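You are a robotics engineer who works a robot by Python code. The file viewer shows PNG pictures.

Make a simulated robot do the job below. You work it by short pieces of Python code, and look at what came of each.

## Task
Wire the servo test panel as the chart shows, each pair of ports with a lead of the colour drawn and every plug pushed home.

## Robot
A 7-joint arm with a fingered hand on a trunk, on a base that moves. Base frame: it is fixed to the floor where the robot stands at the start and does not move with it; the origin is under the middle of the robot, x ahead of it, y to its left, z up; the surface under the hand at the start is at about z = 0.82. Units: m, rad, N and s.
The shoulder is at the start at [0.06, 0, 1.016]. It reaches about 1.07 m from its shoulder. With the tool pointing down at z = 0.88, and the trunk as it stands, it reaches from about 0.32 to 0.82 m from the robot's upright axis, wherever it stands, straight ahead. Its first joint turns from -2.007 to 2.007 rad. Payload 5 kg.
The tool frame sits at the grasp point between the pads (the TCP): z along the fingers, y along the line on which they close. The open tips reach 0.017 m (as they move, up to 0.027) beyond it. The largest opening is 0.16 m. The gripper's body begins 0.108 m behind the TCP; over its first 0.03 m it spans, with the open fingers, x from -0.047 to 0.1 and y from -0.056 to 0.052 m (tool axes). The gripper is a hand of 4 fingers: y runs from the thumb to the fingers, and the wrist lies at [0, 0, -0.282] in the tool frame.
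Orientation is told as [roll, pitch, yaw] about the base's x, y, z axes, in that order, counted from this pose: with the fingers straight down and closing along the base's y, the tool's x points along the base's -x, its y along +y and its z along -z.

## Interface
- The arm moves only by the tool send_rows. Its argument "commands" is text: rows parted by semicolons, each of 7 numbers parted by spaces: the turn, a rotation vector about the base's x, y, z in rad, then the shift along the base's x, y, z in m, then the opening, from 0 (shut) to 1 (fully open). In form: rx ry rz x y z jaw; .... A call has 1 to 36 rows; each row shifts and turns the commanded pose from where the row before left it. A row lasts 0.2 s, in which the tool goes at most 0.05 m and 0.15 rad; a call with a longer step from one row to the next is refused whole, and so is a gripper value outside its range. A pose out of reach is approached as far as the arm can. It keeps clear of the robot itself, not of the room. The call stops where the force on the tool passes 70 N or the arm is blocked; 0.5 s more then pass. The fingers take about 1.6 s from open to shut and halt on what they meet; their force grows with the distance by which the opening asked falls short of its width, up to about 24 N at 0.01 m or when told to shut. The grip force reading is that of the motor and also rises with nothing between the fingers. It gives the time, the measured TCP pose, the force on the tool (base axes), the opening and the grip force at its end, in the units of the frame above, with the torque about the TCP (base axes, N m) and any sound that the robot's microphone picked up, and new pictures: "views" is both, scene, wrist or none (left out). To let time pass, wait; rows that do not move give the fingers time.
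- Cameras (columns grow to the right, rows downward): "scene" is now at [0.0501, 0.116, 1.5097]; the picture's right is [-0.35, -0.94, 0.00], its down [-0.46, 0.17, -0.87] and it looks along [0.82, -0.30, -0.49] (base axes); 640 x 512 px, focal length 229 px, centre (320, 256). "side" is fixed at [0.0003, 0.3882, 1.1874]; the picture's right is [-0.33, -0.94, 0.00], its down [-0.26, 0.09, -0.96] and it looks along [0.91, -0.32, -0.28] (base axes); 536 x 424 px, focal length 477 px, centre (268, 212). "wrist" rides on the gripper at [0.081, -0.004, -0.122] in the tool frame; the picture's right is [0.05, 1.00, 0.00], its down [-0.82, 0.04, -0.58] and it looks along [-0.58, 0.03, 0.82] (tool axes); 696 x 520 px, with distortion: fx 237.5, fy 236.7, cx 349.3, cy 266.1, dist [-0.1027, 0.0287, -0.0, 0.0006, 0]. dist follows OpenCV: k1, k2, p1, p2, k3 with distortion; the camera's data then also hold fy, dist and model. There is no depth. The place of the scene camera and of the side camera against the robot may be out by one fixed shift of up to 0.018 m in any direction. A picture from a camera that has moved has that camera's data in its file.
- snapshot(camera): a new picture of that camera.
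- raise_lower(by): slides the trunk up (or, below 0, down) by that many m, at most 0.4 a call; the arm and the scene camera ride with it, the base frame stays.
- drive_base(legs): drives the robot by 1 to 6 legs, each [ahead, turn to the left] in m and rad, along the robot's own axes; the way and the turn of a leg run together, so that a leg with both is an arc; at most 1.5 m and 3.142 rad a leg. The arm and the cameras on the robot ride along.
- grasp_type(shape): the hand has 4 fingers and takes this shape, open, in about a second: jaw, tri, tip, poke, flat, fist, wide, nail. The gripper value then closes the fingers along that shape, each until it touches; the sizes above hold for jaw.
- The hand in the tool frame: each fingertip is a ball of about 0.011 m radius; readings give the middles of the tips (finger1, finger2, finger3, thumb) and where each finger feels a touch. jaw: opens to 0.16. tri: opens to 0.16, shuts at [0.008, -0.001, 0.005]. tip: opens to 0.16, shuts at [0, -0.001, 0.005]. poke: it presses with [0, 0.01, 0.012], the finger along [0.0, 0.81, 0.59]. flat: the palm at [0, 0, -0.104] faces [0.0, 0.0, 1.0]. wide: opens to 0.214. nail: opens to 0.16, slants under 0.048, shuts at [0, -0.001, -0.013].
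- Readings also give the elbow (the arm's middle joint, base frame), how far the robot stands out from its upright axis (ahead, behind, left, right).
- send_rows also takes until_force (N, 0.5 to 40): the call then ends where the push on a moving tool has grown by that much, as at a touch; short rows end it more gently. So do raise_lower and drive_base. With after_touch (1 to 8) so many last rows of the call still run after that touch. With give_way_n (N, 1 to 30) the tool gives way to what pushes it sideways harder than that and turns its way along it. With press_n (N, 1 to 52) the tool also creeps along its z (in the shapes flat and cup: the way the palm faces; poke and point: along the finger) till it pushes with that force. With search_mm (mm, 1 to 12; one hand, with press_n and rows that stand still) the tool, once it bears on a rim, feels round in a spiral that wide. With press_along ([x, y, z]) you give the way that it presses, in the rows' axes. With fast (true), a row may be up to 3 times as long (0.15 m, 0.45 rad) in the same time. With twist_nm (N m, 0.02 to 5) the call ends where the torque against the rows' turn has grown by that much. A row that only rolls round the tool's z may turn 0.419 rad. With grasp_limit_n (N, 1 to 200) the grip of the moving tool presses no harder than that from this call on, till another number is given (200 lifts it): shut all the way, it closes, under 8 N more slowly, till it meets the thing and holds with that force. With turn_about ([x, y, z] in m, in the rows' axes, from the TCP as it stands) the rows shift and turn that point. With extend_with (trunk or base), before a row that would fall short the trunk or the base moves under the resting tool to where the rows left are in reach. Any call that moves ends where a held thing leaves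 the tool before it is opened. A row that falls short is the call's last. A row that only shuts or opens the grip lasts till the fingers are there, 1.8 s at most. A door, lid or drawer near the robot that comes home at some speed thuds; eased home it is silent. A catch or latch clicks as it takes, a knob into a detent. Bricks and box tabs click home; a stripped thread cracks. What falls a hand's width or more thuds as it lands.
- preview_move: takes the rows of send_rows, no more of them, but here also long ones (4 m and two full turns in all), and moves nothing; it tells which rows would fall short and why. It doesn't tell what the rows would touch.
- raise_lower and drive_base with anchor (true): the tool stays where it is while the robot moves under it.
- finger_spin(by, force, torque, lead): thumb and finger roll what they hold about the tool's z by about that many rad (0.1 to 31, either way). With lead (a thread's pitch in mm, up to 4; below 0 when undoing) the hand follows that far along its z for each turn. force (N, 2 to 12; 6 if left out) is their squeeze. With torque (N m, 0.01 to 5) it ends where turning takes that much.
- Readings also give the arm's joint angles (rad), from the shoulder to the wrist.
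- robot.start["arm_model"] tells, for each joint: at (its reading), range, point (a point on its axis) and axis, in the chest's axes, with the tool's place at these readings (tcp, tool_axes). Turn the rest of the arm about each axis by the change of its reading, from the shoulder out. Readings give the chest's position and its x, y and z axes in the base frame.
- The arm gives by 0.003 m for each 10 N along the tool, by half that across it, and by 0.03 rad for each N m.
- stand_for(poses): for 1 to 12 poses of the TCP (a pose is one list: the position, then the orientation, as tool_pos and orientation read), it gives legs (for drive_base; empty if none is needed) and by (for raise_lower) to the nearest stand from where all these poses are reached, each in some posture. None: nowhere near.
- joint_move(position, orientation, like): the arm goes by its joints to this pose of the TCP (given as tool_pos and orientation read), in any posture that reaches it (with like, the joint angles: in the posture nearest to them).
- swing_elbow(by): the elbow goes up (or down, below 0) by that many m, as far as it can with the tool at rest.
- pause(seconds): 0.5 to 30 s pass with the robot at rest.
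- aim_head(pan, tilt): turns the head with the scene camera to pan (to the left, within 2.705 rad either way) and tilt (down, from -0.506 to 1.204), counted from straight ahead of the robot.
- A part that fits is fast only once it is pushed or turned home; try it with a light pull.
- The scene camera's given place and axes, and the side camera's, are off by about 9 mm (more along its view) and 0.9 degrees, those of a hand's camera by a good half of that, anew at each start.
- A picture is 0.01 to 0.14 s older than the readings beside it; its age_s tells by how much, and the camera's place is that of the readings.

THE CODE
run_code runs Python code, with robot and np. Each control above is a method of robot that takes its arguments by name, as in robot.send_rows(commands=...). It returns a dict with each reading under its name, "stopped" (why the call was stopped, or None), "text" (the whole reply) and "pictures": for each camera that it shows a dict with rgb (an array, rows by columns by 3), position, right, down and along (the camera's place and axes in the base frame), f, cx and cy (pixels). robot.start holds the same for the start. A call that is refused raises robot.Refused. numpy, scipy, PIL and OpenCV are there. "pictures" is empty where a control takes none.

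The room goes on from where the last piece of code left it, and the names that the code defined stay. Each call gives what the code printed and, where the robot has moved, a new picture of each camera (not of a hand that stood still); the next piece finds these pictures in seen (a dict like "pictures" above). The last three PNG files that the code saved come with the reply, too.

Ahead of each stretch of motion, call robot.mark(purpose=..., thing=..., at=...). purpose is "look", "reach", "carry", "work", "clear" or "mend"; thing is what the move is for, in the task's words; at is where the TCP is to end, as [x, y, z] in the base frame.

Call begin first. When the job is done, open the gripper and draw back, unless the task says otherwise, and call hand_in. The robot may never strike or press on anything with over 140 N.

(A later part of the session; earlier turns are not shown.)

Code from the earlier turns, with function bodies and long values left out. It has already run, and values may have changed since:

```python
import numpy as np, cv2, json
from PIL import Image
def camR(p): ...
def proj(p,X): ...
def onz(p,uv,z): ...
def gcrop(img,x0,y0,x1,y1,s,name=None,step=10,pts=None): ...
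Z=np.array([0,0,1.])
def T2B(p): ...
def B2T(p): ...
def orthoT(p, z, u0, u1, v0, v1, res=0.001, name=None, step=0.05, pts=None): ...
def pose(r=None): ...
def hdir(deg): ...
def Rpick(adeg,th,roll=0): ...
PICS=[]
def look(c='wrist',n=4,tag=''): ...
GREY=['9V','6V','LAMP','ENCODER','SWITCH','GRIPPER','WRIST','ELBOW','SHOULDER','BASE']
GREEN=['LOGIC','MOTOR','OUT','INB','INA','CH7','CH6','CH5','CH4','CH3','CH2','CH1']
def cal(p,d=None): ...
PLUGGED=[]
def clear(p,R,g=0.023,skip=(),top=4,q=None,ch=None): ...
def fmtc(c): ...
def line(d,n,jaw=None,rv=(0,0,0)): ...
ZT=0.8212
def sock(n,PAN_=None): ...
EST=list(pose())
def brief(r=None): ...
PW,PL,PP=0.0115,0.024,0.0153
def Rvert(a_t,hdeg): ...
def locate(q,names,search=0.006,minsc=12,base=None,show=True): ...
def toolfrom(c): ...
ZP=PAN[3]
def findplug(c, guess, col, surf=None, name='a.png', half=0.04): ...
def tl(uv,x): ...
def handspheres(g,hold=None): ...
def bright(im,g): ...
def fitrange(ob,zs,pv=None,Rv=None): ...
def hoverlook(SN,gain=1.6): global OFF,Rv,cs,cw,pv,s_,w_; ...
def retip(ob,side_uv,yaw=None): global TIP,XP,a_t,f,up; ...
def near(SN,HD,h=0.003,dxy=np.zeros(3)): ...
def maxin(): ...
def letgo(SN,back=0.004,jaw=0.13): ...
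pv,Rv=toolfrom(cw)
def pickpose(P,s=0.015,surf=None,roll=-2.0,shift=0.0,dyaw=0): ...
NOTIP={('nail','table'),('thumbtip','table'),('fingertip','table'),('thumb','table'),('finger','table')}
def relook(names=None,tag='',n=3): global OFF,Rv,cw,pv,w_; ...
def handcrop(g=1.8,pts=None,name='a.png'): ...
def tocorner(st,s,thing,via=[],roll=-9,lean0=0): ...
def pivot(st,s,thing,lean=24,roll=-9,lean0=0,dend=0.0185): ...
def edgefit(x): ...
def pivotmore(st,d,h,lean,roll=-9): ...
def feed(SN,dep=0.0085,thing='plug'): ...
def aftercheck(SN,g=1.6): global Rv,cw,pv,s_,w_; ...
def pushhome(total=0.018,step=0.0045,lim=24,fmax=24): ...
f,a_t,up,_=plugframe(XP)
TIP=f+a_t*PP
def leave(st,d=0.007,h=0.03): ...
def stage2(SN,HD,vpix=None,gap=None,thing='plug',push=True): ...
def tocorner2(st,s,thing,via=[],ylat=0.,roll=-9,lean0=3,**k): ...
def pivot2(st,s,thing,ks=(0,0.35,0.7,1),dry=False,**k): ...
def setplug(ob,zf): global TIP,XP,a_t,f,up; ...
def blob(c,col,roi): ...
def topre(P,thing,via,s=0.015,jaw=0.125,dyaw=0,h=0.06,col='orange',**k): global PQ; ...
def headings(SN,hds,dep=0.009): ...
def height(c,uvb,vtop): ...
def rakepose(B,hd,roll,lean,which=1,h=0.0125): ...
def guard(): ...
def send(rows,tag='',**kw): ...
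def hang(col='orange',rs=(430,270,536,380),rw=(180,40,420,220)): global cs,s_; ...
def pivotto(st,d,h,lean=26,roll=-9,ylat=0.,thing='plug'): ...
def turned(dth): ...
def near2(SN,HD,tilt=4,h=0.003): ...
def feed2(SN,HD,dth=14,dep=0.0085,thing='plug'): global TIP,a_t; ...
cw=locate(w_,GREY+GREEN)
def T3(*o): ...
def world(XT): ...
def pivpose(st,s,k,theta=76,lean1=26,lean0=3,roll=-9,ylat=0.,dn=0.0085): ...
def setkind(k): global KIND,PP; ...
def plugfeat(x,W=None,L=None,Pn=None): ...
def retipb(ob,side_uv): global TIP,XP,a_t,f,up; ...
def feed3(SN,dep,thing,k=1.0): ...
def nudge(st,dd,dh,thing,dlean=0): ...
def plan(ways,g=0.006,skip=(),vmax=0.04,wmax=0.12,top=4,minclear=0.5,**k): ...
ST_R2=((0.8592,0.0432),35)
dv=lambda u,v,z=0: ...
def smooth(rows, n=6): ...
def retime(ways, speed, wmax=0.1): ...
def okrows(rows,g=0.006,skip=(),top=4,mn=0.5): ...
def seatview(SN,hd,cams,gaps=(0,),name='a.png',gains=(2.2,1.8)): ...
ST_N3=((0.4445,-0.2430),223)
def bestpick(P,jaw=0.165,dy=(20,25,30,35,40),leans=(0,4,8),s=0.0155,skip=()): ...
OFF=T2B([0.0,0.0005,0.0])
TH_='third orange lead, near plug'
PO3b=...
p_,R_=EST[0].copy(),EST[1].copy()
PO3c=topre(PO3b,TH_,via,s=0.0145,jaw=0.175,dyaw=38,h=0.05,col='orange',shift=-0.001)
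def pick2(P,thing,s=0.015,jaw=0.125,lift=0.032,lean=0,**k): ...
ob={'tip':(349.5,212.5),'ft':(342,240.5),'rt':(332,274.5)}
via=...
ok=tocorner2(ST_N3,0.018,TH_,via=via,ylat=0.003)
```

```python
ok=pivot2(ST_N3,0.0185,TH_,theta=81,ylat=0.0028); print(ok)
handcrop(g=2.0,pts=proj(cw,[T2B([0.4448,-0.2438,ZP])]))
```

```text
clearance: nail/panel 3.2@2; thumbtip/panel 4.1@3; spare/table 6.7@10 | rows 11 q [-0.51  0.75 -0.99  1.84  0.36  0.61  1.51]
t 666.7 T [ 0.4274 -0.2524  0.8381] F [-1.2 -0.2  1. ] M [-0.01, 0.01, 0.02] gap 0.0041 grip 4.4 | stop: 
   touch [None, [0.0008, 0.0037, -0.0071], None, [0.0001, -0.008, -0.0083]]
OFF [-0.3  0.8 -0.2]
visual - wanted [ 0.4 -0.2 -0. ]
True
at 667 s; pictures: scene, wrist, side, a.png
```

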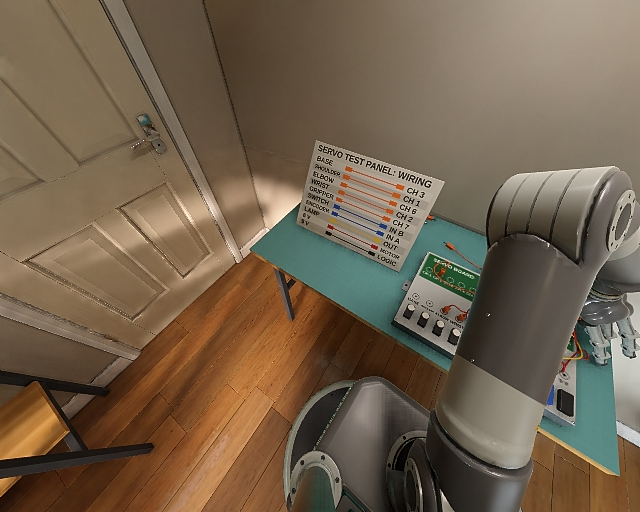

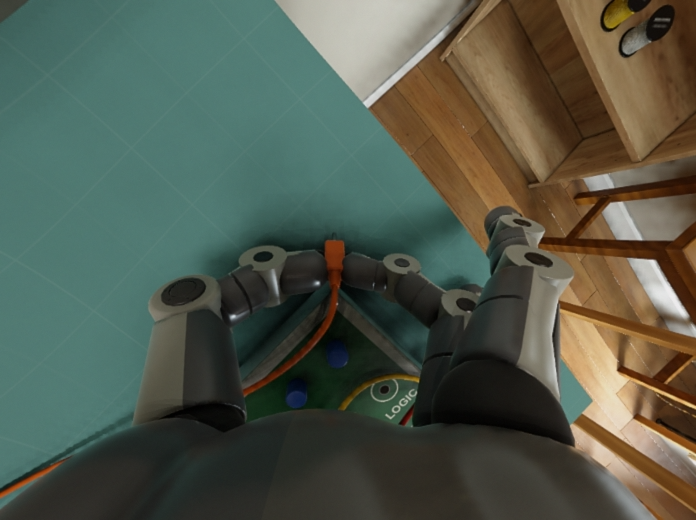

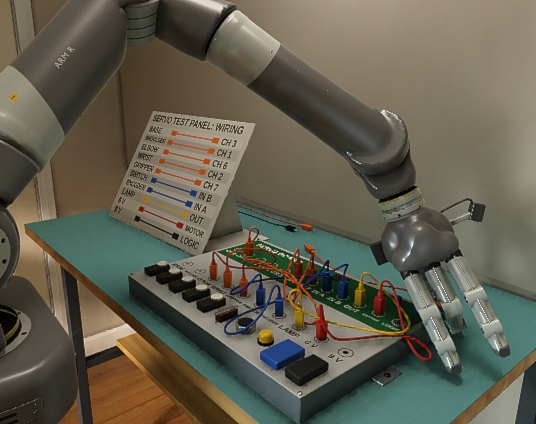

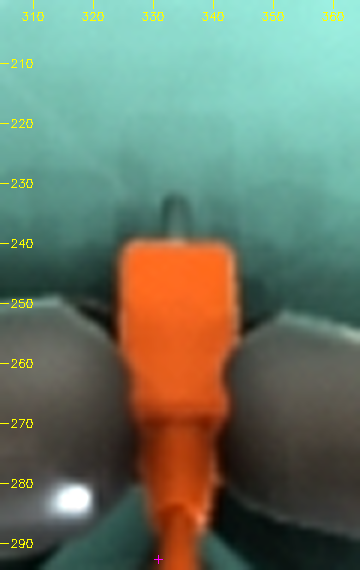

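```python
ob={'tip':(333.9,231.8),'ft':(334.2,239.7),'rt':(334.3,267.3)}
fitrange(ob,[0.004,0.006,0.008],pv,Rv); setplug(ob,0.0075)
s_=look('side',6,'o3piv'); cs=locate(s_,GREY+GREEN,minsc=9,show=False)
g0=B2T(onz(cs,(307.5,248),ZT+.006))[0]; print(g0)
wc=[p for p in PICS if p['tag']=='corner' and p['cam']=='wrist'][-1]; cwc=locate(wc,GREY+GREEN,show=False); print(B2T(onz(cwc,(72,392),ZT+.006)))
orthoT(cs,ZT+.004,0.42,1.0,-0.47,-0.15,0.0006,'b.png');
headings('CH3',[-20,-10,0,10,20]); headings('BASE',[45,60,75,90])
```

```text
zf 4 theta 80.5 yaw -3.4 s 17.7 up -2.7 res 0.37 tip over table 4.0
zf 6 theta 79.8 yaw -3.4 s 19.5 up -1.1 res 0.42 tip over table 1.8
zf 8 theta 79.2 yaw -3.4 s 21.3 up 0.6 res 0.47 tip over table -0.4
TIP [ 6.5 -3.3 22.5] axis [ 0.18 -0.06  0.98]
[ 0.8078 -0.338   0.8272]
[[ 0.8085 -0.3387  0.8272]]
-20 thumbtip/plug CH2 11.7; thumb/plug CH2 12.3; nail/panel 13.1; spare/panel 14.4 || open thumbtip/plug CH2 12.7; nail/panel 12.8 || home spare/panel 11.1; thumbtip/plug CH2 11.8
-10 nail/panel 13.1; thumbtip/plug CH2 14.4; thumbtip/panel 15.4; thumb/plug CH2 15.9 || open nail/panel 12.8; thumbtip/panel 15.1 || home thumbtip/plug CH2 14.3; thumb/plug CH2 15.9
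0 nail/panel 13.1; thumbtip/panel 15.4; thumb/panel 16.0; thumbtip/plug CH2 16.9 || open nail/panel 12.8; thumbtip/panel 15.1 || home thumbtip/plug CH2 16.7; fingertip/plug CH2 17.6
10 spare/panel 12.7; nail/panel 13.1; fingertip/plug CH2 14.9; thumbtip/panel 15.4 || open nail/panel 12.8; thumbtip/panel 15.1 || home fingertip/plug CH2 15.3; finger/plug CH2 16.8
20 spare/panel 5.5; finger/plug CH2 12.4; fingertip/plug CH2 12.6; nail/panel 13.1 || open nail/panel 12.8; fingertip/plug CH2 13.1 || home spare/panel 11.1; fingertip/plug CH2 12.9
45 thumb/parts 4.1; nail/panel 13.1; thumbtip/panel 15.4; thumb/panel 16.0 || open spare/chart -2.6; thumb/parts 2.6 || home thumb/parts 14.3; spare/chart 17.4
60 thumb/parts 9.1; nail/panel 13.1; thumbtip/panel 15.4; spare/chart 15.8 || open thumb/parts 7.4; nail/panel 12.8 || home spare/chart 14.7; thumb/parts 18.2
75 thumb/plug ELBOW 12.2; nail/panel 13.1; thumbtip/panel 15.4; thumb/panel 16.0 || open thumb/plug ELBOW 10.2; nail/panel 12.8 || home thumb/plug ELBOW 17.4; nail/panel 22.5
90 thumb/plug ELBOW 3.7; nail/panel 13.1; thumbtip/panel 15.4; thumb/panel 16.0 || open thumb/plug ELBOW 0.9; nail/panel 12.8 || home thumb/plug ELBOW 13.8; nail/panel 22.5
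at 667 s; pictures: b.png
```

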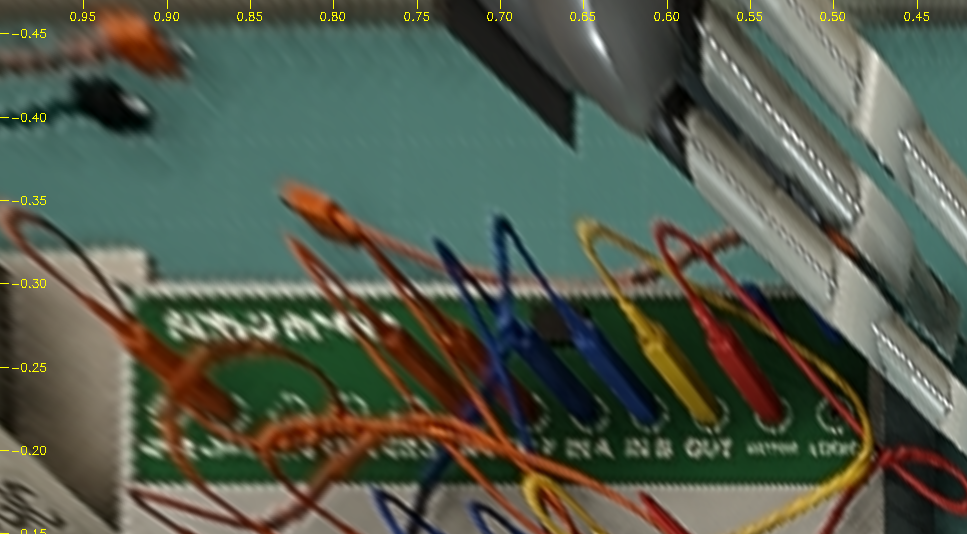

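```python
TH_='third orange lead, first plug'
SN='CH3'; HD=-3; S=sock(SN); Ri=Rvert(a_t,HD); OFF=T2B([0,0.0003,0]); ph=S+Z*0.035-Ri@TIP+OFF
ways=leave(ST_N3)+[(T2B([0.468,-0.25,0.955]),Rpick(250,6,-3),0.),(T2B([0.535,-0.205,1.03]),Rpick(280,0,-2),0.),(T2B([0.66,-0.19,1.025]),Rpick(325,-4,-2),0.),(ph+dv(-0.012,-0.006,0.06),Ri,0.),(ph,Ri,0.)]
rows=plan(ways,vmax=0.028,wmax=0.11)
if rows is not None:
    robot.mark(purpose='carry',thing=TH_+' to CH3',at=list(ph)); send(rows); brief(); hoverlook(SN)
```

```text
clearance: thumbtip/panel 10.3@0; thumb/panel 13.3@0; spare/table 13.6@0; fingertip/panel 14.3@0 | rows 28 q [-0.64  0.29 -0.39  1.9  -0.42  1.13  0.01]
t 672.7 T [ 0.7647 -0.1715  0.9124] F [-0.2 -0.6 -0.4] M [-0.01, 0.03, -0.01] gap 0.0037 grip 4.6 | stop: 
   touch [None, [0.0011, 0.0039, -0.0067], None, [0.0009, -0.0083, -0.0088]]
located wrist ['WRIST', 'ELBOW', 'SHOULDER', 'BASE', 'CH4', 'CH3', 'CH1'] shift [ 0.4 -0.5  0.7] rot [ 0.1 -0.4 -0.5] rms 0.06
tip rel socket [ 1.1  2.6 35. ] tilt [0.2 0. ]
at 673 s; pictures: scene, wrist, side, a.png
```

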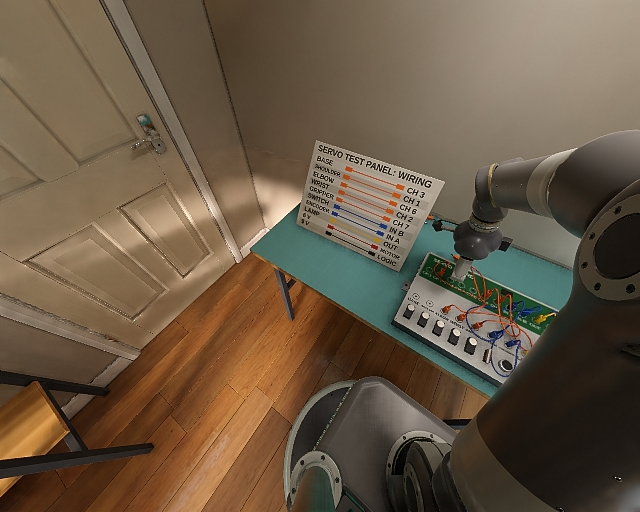

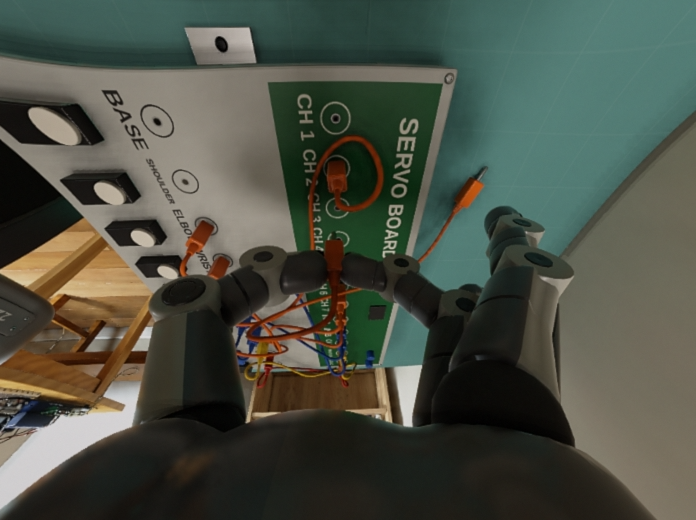

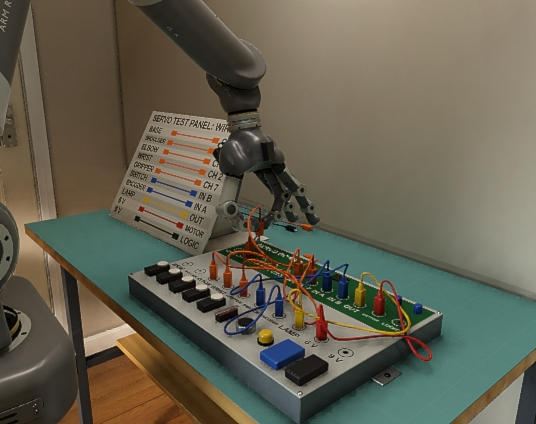

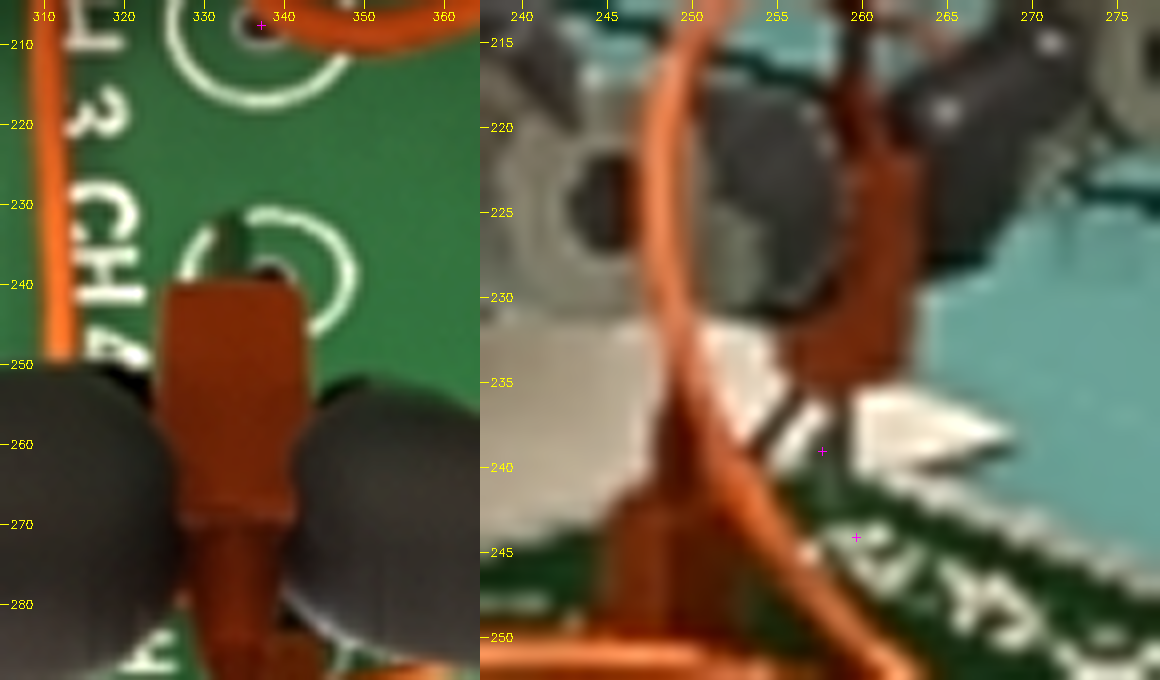

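```python
ob={'tip':(333.3,230.7),'ft':(333.8,239.4),'rt':(334.2,267.5)}
retip(ob,(258.5,241.8)); print(a_t,TIP)
near(SN,HD,h=0.0035); hoverlook(SN)
```

```text
tip in tool [ 7.5 -3.5 23.1] [array([0.4, 0.3]), array([-0.2,  0.1])]
front [ 3.8 -2.7  8.1] theta 77.7 yaw -4.0 tip [ 7.1 -3.7 23.1] pinch s 21.5 up 0.8 sd [0.2 0.1 0.1 0.7 0.4] res [ 0.3 -0.7 -0.3  1.2  0.1 -0.5 -0.  -0.8]
[ 0.2131 -0.0692  0.9746] [ 0.0075 -0.0035  0.0231]
t 674.7 T [ 0.7633 -0.1763  0.8829] F [0.2 0.6 0.3] M [-0.01, -0.02, -0.01] gap 0.0037 grip 5.0 | stop: 
   touch [None, [0.001, 0.0043, -0.0069], None, [0.0007, -0.0079, -0.0088]]
located wrist ['ELBOW', 'SHOULDER', 'BASE', 'CH5', 'CH3', 'CH1'] shift [-0.6  0.1  1.4] rot [-1.1  0.1  2. ] rms 0.06
tip rel socket [-0.4 -1.7  3.4] tilt [-0.1 -0. ]
at 675 s; pictures: scene, wrist, side, a.png
```

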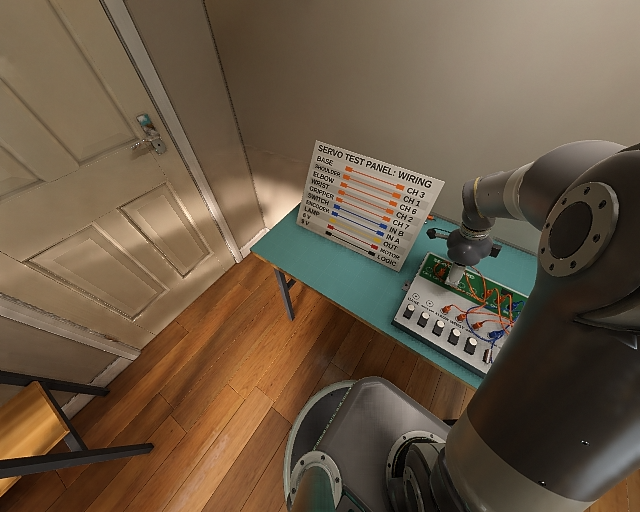

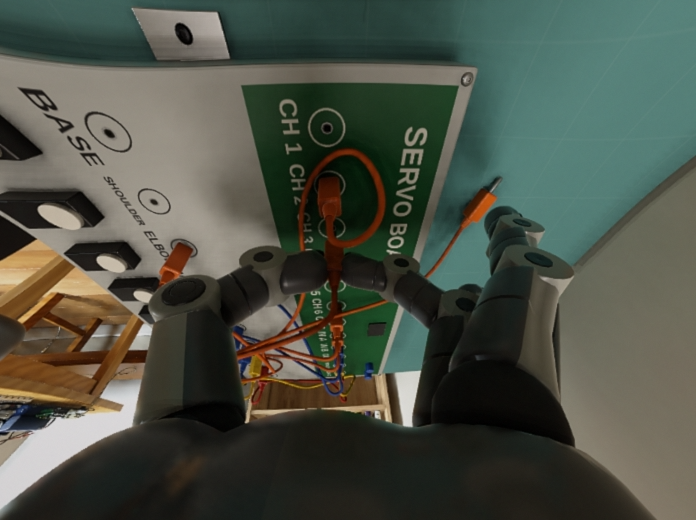

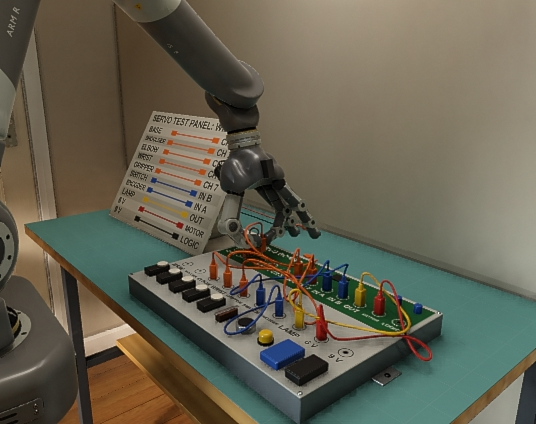

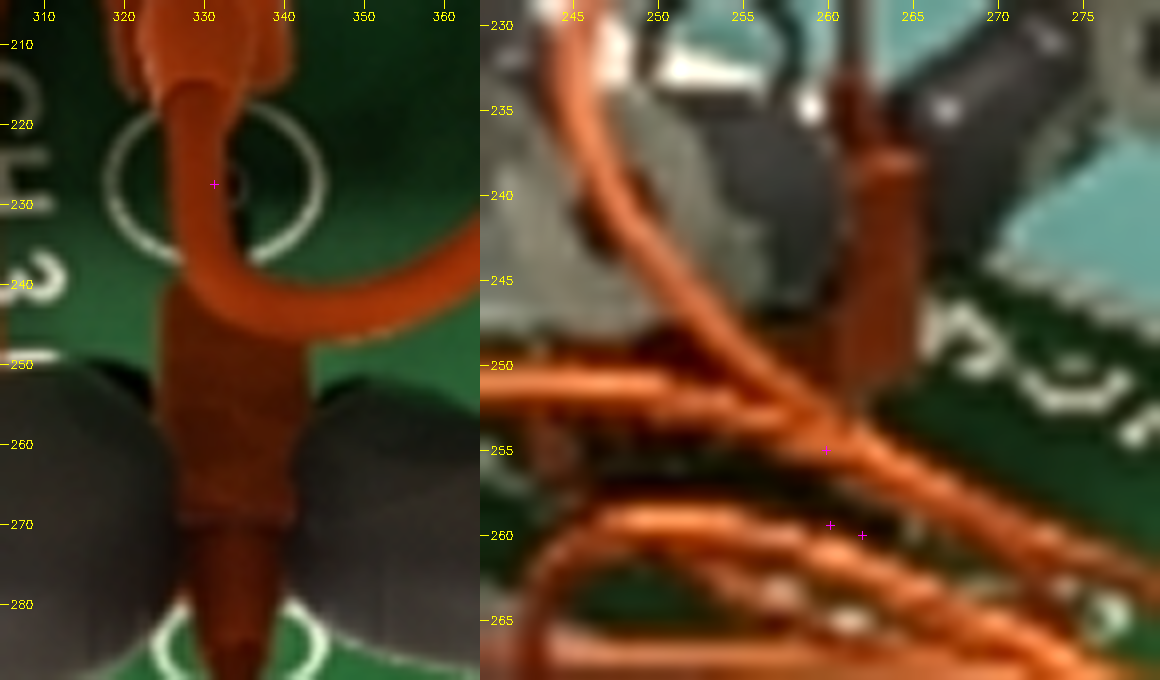

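```python
ok=feed3(SN,0.0085,TH_,k=0.9); print(ok)
if ok:
    print(fmtc(clear(EST[0]-Z*0.009,EST[1],0.006,top=4)))
    heard=pushhome(0.016,lim=22); print('snap',heard)
aftercheck(SN)
```

```text
t 676.1 T [ 0.7636 -0.1744  0.8765] F [0.4 1.5 1.8] M [0.03, -0.03, 0.04] gap 0.0036 grip 7.8 | stop: 
   touch [None, [0.0019, 0.0043, -0.0055], None, [0.0027, -0.0081, -0.0064]]
t 677.0 T [ 0.7634 -0.1741  0.8729] F [0.  0.6 2.4] M [0.04, 0.01, 0.02] gap 0.0036 grip 8.3 | stop: 
   touch [None, [0.0014, 0.0036, -0.0072], None, [0.0014, -0.0085, -0.0067]]
True
nail/panel 4.5; thumbtip/panel 6.8; thumb/panel 7.3; fingertip/panel 8.7
  F [-0.5  0.9  7.4] z 0.8700  
  F [1.2 1.4 7.8] z 0.8658 snap 
** tool is 5.1 mm from its aim
  F [ 2.1  0.5 11.8] z 0.8649
snap True
tip rel socket [  0.9  -0.3 -15. ]
at 680 s; pictures: scene, wrist, side, a.png
```

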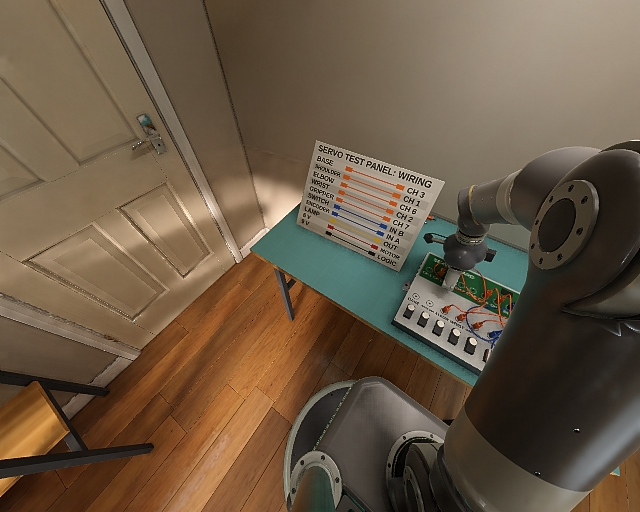

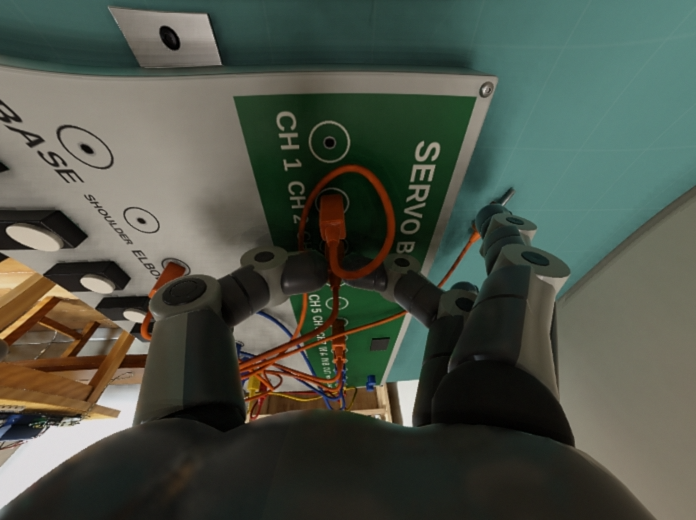

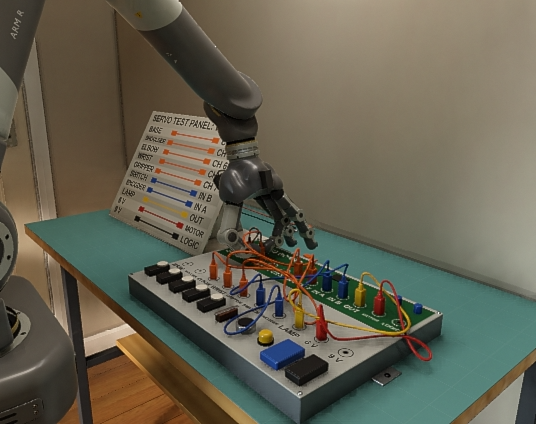

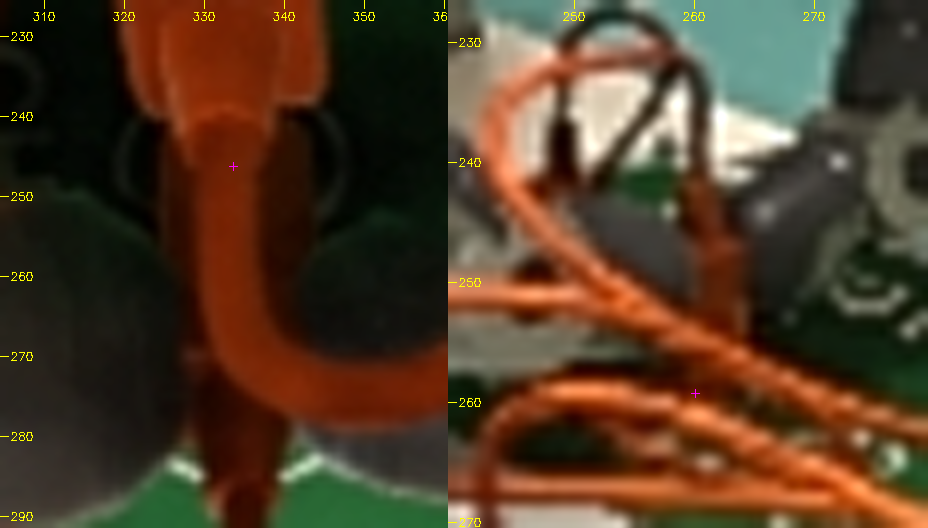

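```python
print(proj(cw,[S+hdir(HD)*0.0055+Z*PL,S-hdir(HD)*0.0055+Z*PL])); PLUGGED.append('CH3')
wq=[p for p in PICS if p['tag']=='hovCH3' and p['cam']=='wrist']
for q_ in wq[::-1]:
    cq=locate(q_,GREY+GREEN,show=False); g0=B2T(onz(cq,(468,194) if q_ is wq[0] else (478,208),ZT+.006))[0]
    PB=findplug(cq,np.array([g0[0],g0[1],325.]),'orange')
for d in (0,-10,-20,-30):
    pg,R_=pickpose(PB,0.0155,dyaw=d); print(d,fmtc(clear(pg,R_,0.022,NOTIP,top=4)))
```

```text
[[334.4848 267.2998]
 [334.149  279.6556]]
orange plug at [ 0.7641 -0.2971] dir 342.5 fit 1.00
orange plug at [ 0.764  -0.2972] dir 341.0 fit 0.99
0 thumb/panel -18.2; spare/table 6.3; thumbtip/panel 18.6; spare/wall 29.4
-10 thumb/panel -17.2; spare/table 6.3; thumbtip/panel 20.2; spare/wall 33.5
-20 thumb/panel -11.7; spare/table 6.3; thumbtip/panel 22.4; nail/panel 35.1
-30 thumb/panel -7.4; spare/table 6.3; thumbtip/panel 25.2; nail/panel 36.0
at 680 s; pictures: a.png
```

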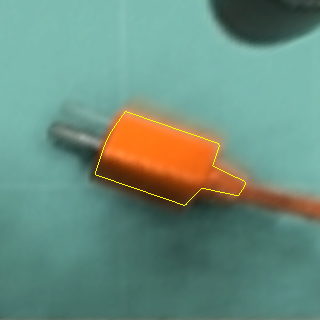

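```python
for d in (-34,-38,-41,-44):
    for le in (0,-4,-7):
        for jaw in (0.19,):
            pg,R_=pickpose(PB,0.014,dyaw=d,shift=0.001); R_=Rpick(PB[2]+d,le,-2); print(d,le,jaw,fmtc(clear(pg,R_,jaw*.16-0.002,NOTIP,top=3)))
# how the thumb model sits on the real thumb, seen from the side camera at the last pinch-like pose
s6_=[p for p in PICS if p['tag']=='hovLAMP' and p['cam']=='side'][0]; w6_=[p for p in PICS if p['tag']=='hovLAMP' and p['cam']=='wrist'][0]
c6=locate(s6_,GREY+GREEN,minsc=9,show=False); cw6=locate(w6_,GREY+GREEN,show=False); p6,R6=toolfrom(cw6)
nm,C,rr_=handspheres(0.004); im=gcrop(bright(s6_['rgb'],1.5),235,190,400,320,7,None,10)
for n_,c_,r_ in zip(nm,C,rr_):
    if n_ in('thumb','thumbtip','finger','fingertip','spare'):
        X=p6+R6@c_; q=proj(c6,X)[0]; d_=(X-c6['position'])@camR(c6)[:,2]; cv2.circle(im,(int((q[0]-235+.5)*7),int((q[1]-190+.5)*7)),int(r_/d_*477*7),(0,255,255),1)
Image.fromarray(im).save('b.png')
```

```text
-34 0 0.19 thumb/panel -4.7; spare/table 6.3; thumbtip/panel 25.6
-34 -4 0.19 thumb/panel -2.5; spare/table 4.2; thumbtip/panel 26.3
-34 -7 0.19 thumb/panel -0.8; spare/table 2.5; thumbtip/panel 26.9
-38 0 0.19 thumb/panel -0.9; spare/table 6.3; thumbtip/panel 27.0
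-38 -4 0.19 thumb/panel 1.4; spare/table 4.2; thumbtip/panel 27.8
-38 -7 0.19 spare/table 2.5; thumb/panel 3.0; thumbtip/panel 28.4
-41 0 0.19 thumb/panel 1.8; spare/table 6.3; thumbtip/panel 28.1
-41 -4 0.19 spare/table 4.2; thumb/panel 4.2; thumbtip/panel 28.9
-41 -7 0.19 spare/table 2.5; thumb/panel 6.0; thumbtip/panel 29.6
-44 0 0.19 thumb/panel 4.6; spare/table 6.3; thumbtip/panel 29.3
-44 -4 0.19 spare/table 4.2; thumb/panel 7.3; thumbtip/panel 30.1
-44 -7 0.19 spare/table 2.5; thumb/panel 9.2; thumbtip/panel 30.8
at 680 s; pictures: b.png
```

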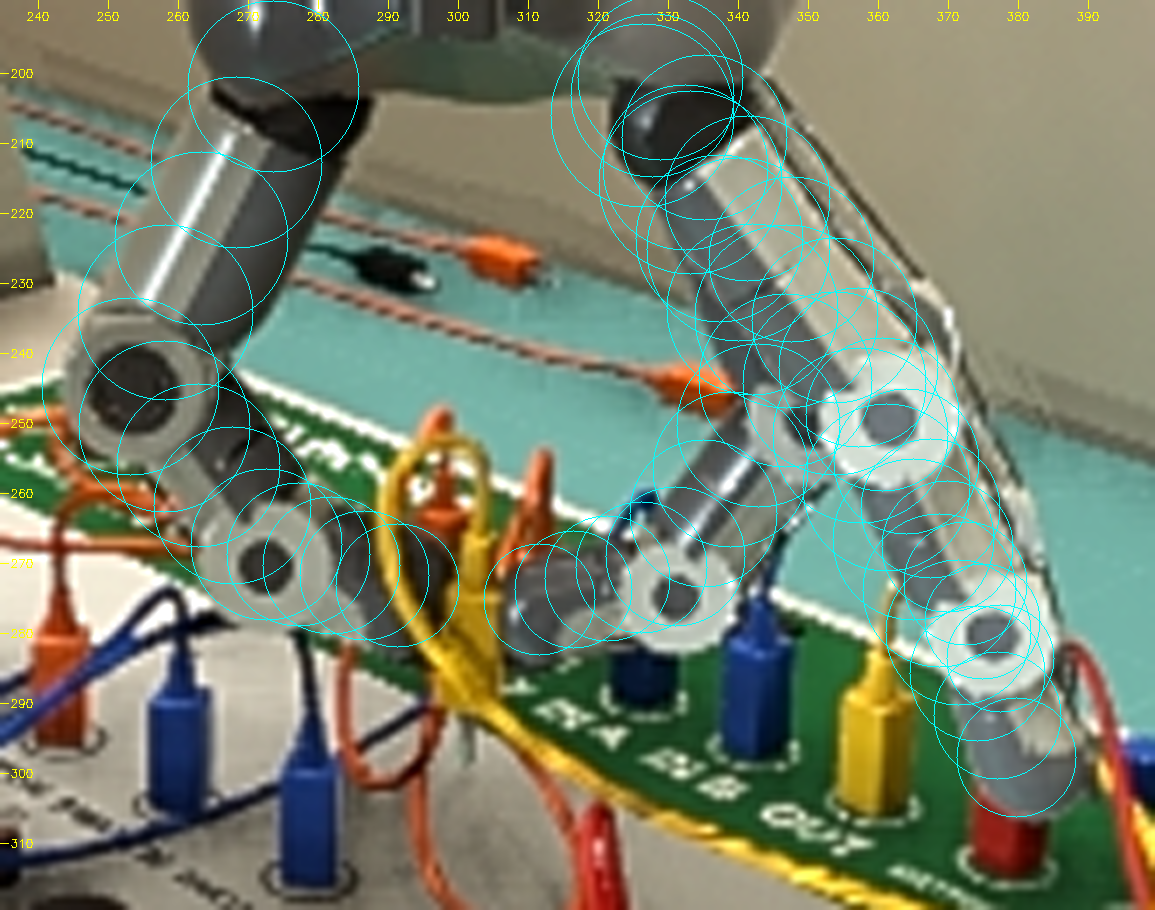

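```python
letgo(SN,jaw=0.125)
TH_='third orange lead, second plug'
p_,R_=EST[0].copy(),EST[1].copy()
pg,Rg=pickpose(PB,0.014,dyaw=-41,shift=0.001); Rg=Rpick(PB[2]-41,-4,-2)
ways=[(p_+dv(-0.003,0,0.035),R_,0.125),(p_+dv(-0.008,-0.012,0.085),Rpick(-8,-8,-2),0.14),(T2B([0.755,-0.255,0.955]),Rpick(-38,-4,-2),0.18),(pg+Z*0.055+dv(-0.005,0.002),Rg,0.2)]
rows=plan(ways,g=0.02)
if rows is not None:
    robot.mark(purpose='reach',thing=TH_,at=list(pg)); send(rows); brief(); relook(tag='pre'); PB2=findplug(cw,PB,'orange')
```

```text
clearance: fingertip/plug CH3 2.3@0; thumbtip/plug CH3 3.3@0; nail/plug CH3 5.5@0; finger/plug CH3 7.7@0 | rows 12 q [-0.52  0.69 -0.52  1.42 -0.1   1.37  0.58]
t 684.6 T [ 0.7548 -0.2969  0.8758] F [-0.5  1.3  0. ] M [-0.05, -0.03, 0.04] gap 0.0308 grip 0.1 | stop: 
OFF [-0.5  0.6  0.5]
orange plug at [ 0.7651 -0.2942] dir 333.0 fit 0.99
at 685 s; pictures: scene, wrist, side, a.png
```

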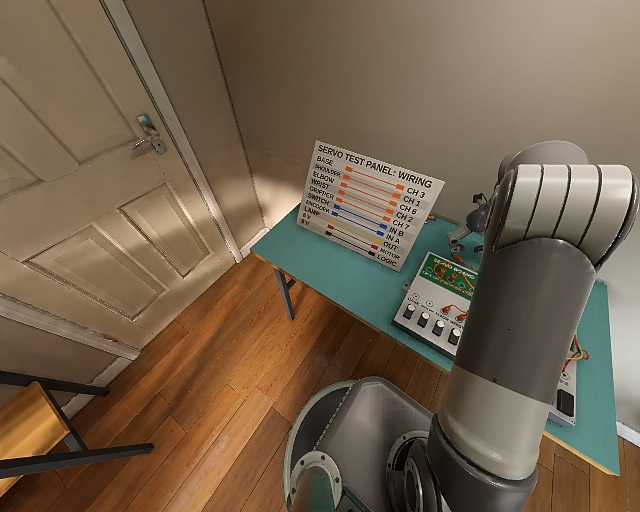

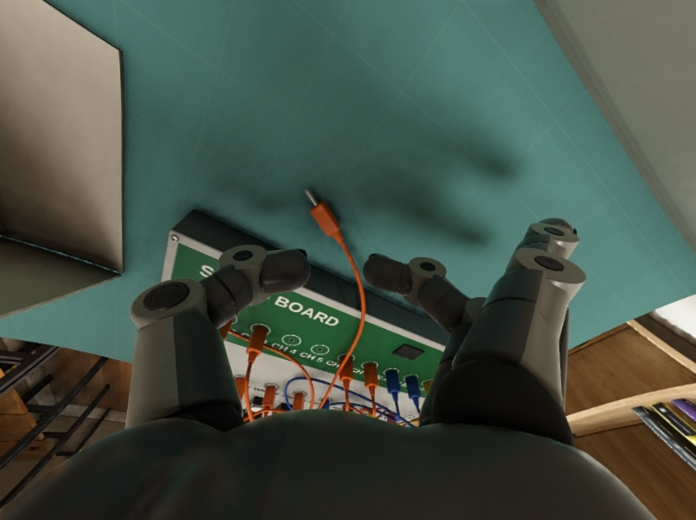

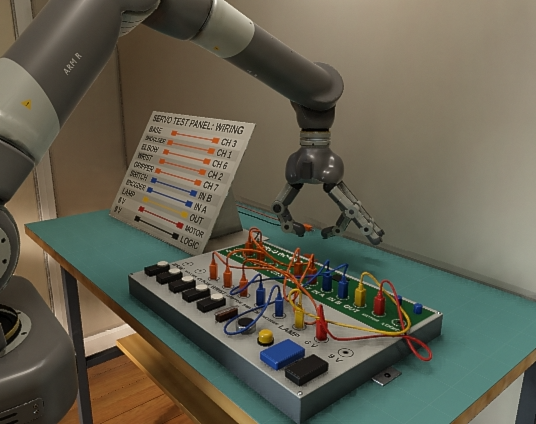

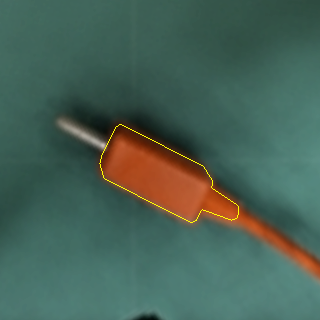

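```python
ok=pick2(PB2,TH_,s=0.014,jaw=0.19,lift=0.045,lean=-3,dyaw=-38,shift=0.0005); print(ok)
relook(tag='o3pick2'); handcrop(g=2.4)
```

```text
at grip: spare/table 4.7; thumb/panel 5.4; thumbtip/panel 26.8; nail/panel 34.1
clearance: thumb/panel 15.1@1; thumbtip/panel 26.5@1; spare/table 32.7@1; nail/panel 33.4@1 | rows 2 q [-0.52  0.71 -0.51  1.47 -0.05  1.29  0.69]
t 687.7 T [ 0.7589 -0.2924  0.8194] F [0.  1.4 1. ] M [0.02, -0.02, 0.06] gap 0.0314 grip 0.0 | stop: stopped in row 8: the force on the tool changed by as much as was aske
   touch [None, None, None, [0.0003, -0.0275, -0.0016]]
over surface -1.8
t 691.5 T [ 0.7578 -0.2912  0.8634] F [-0.4  0.1 -1. ] M [0.03, 0.02, -0.02] gap 0.0094 grip 5.0 | stop: 
   touch [None, [-0.0011, 0.0046, -0.0122], None, [0.0029, -0.0091, -0.0137]]
True
OFF [-1.1 -0.   0.2]
at 691 s; pictures: scene, wrist, side, a.png
```

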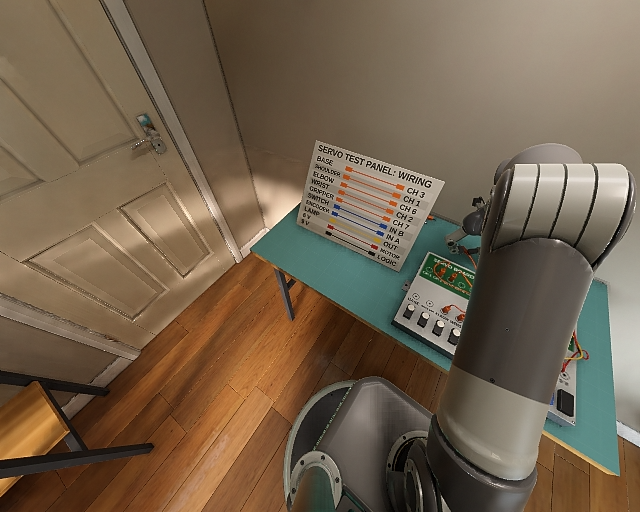

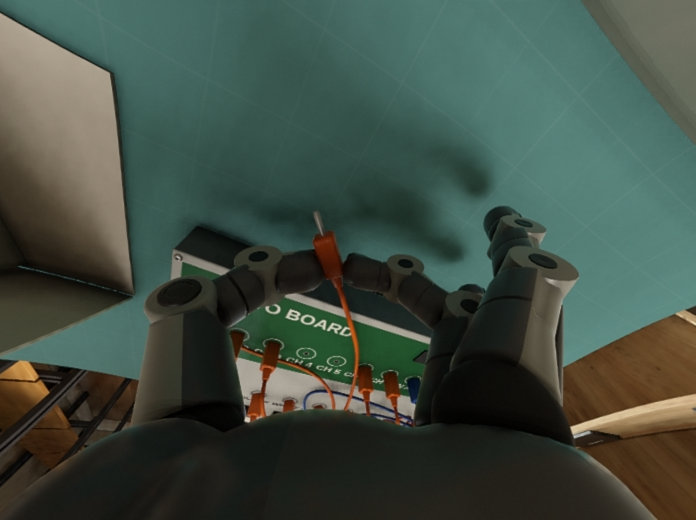

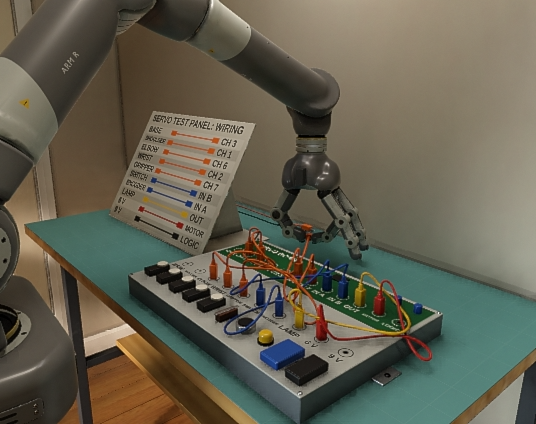

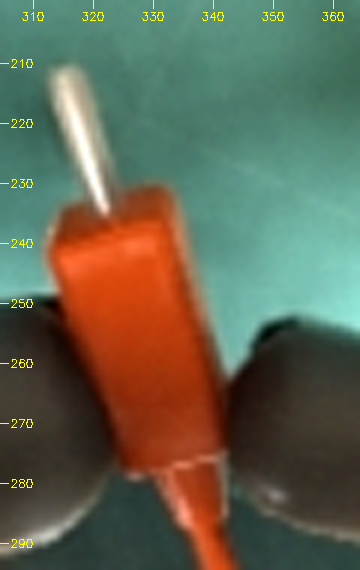

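```python
ob={'tip':(314.8,210.5),'ft':(322.5,238.8),'rt':(333,276.5)}
fitrange(ob,[-0.006,-0.005,-0.004])
OFF=T2B([0.0005,-0.0005,0])
via=[(T2B([0.758,-0.275,0.935]),Rpick(-58,0,-2),0.),(T2B([0.768,-0.17,1.005]),Rpick(-22,0,-2),0.),(T2B([0.805,-0.04,0.995]),Rpick(14,1,-2),0.),(T2B([0.864,0.04,0.925]),Rpick(33,2,-3),0.)]
ok=tocorner2(ST_R2,0.0185,TH_,via=via,ylat=-0.0015); print(ok)
handcrop(g=2.0,pts=proj(cw,[T2B([0.8592,0.0432,ZP])]))
```

```text
zf -6 theta 8.9 yaw -16.4 s 20.0 up 4.1 res 0.25
zf -5 theta 10.2 yaw -16.6 s 19.8 up 4.7 res 0.11
zf -4 theta 11.5 yaw -16.8 s 19.5 up 5.4 res 0.13
clearance: nail/panel 9.9@23; thumbtip/panel 15.4@23; fingertip/panel 15.8@23; thumb/panel 19.3@23 | rows 24 q [-0.83 -0.09 -0.24  2.48 -0.15  0.8  -0.32]
t 696.6 T [0.8737 0.0459 0.8627] F [-0.5 -0.4  0.3] M [0.03, 0.02, 0.01] gap 0.0092 grip 5.0 | stop: 
   touch [None, [-0.0013, 0.005, -0.013], None, [0.0031, -0.0094, -0.0137]]
OFF [0.6 1.2 0.4]
True
at 697 s; pictures: scene, wrist, side, a.png
```

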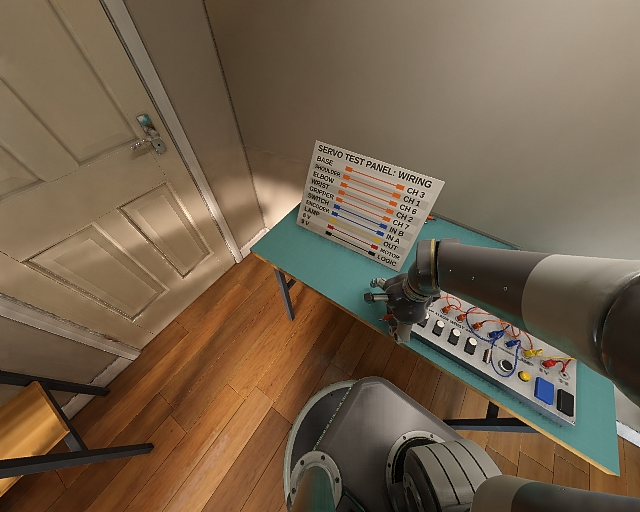

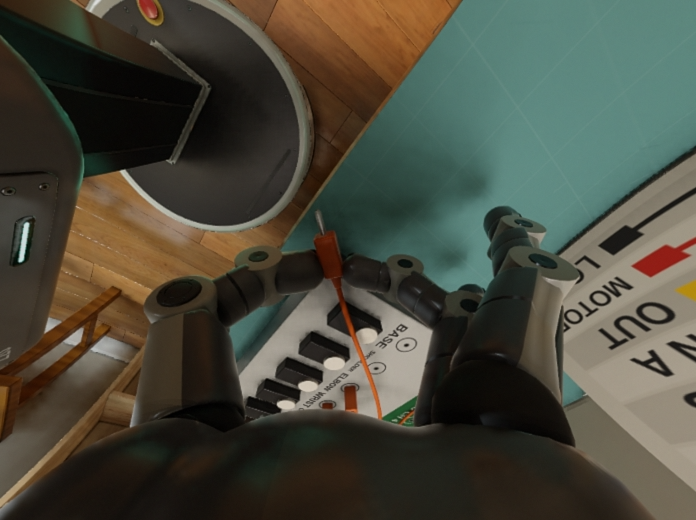

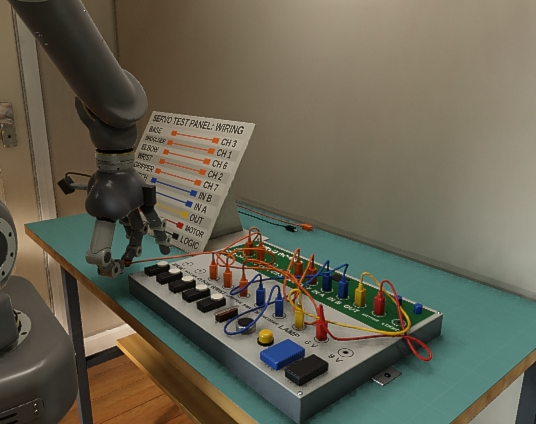

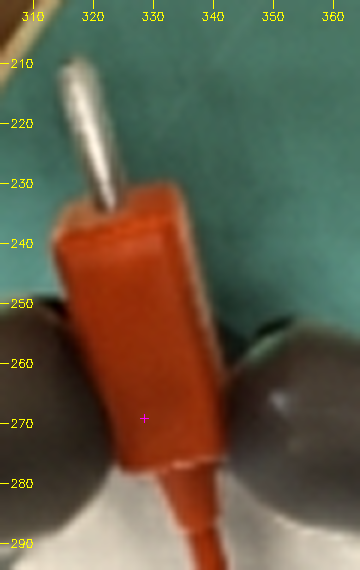

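```python
ok=pivot2(ST_R2,0.0195,TH_,theta=85,lean1=30,ylat=-0.0012); print(ok)
handcrop(g=2.0,pts=proj(cw,[T2B([0.8592,0.0432,ZP])]))
```

```text
clearance: spare/table 5.4@11; spare/parts 5.6@11; fingertip/panel 6.6@11 | rows 12 q [-0.6   0.11 -0.42  2.51  0.54  0.99 -1.43]
t 699.5 T [0.8751 0.0561 0.8374] F [ 0.1  0.3 -0.2] M [0.0, 0.0, 0.01] gap 0.0067 grip 3.2 | stop: 
   touch [None, [0.0001, 0.0035, -0.0124], None, [-0.0001, -0.0086, -0.0127]]
no rings
OFF [ 0.3 -0.7 -1.1]
visual - wanted [-0.1  2.5  0.8]
True
at 700 s; pictures: scene, wrist, side, a.png
```

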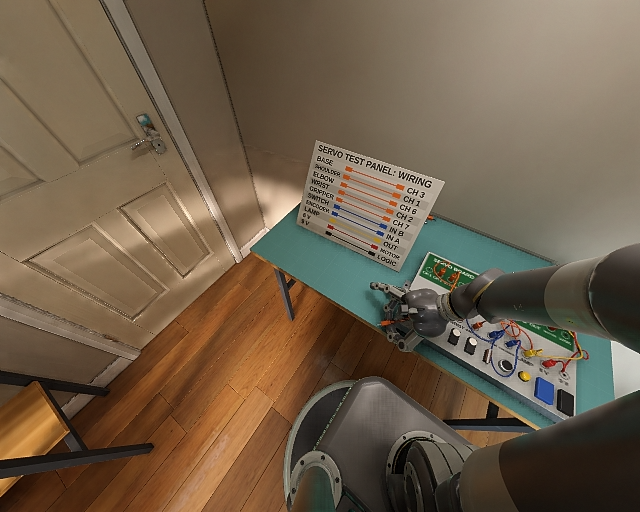

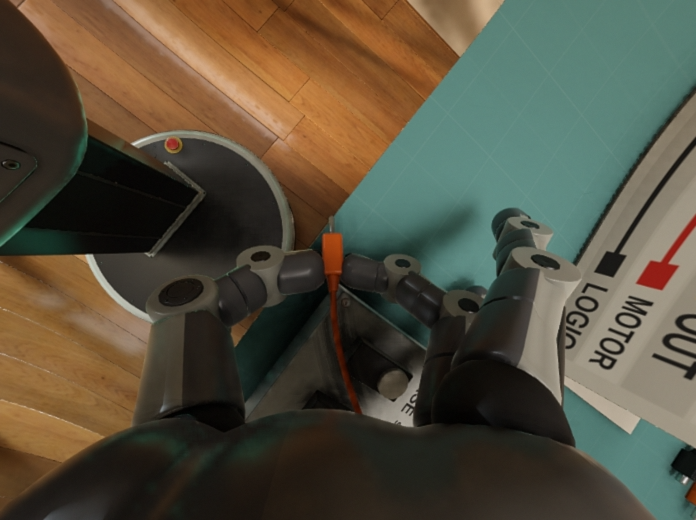

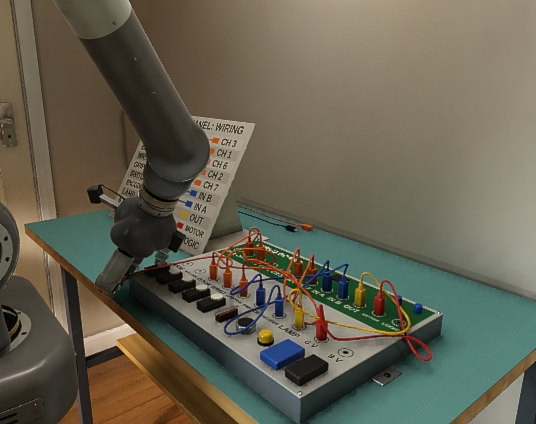

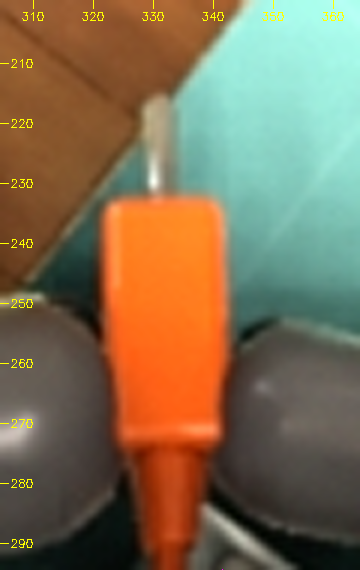

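```python
ob={'tip':(330.8,214.8),'ft':(331.8,232.3),'rt':(332.8,271.8)}
fitrange(ob,[-0.002,0.0,0.002,0.004],pv,Rv)
w_=look('wrist',8,'pivchk')
wy=[p for p in PICS if p['tag']=='pivot' and p['cam']=='wrist' and abs(p['st']['time_s']-573.4)<1][0]
E=[T2B([0.8592,0.0432,ZP])]+[T2B([0.8592-d,0.0432,ZP]) for d in (0.01,0.02,0.04,0.06)]+[T2B([0.8592,0.0432-d,ZP]) for d in (0.01,0.02,0.04,0.06)]
a=gcrop(bright(w_['rgb'],2.6),240,240,430,420,4,None,20,proj(cal(w_),np.array(E))); b=gcrop(bright(wy['rgb'],2.6),240,240,430,420,4,None,20,proj(cal(wy),np.array(E)))
Image.fromarray(np.hstack([a,b])).save('a.png')
```

```text
zf -2 theta 56.3 yaw -5.1 s 17.9 up -7.0 res 0.11 tip over table 21.2
zf 0 theta 54.8 yaw -5.1 s 19.2 up -4.6 res 0.23 tip over table 19.4
zf 2 theta 53.3 yaw -5.1 s 20.3 up -2.1 res 0.35 tip over table 17.5
zf 4 theta 51.8 yaw -5.1 s 21.4 up 0.5 res 0.47 tip over table 15.7
at 700 s; pictures: a.png
```

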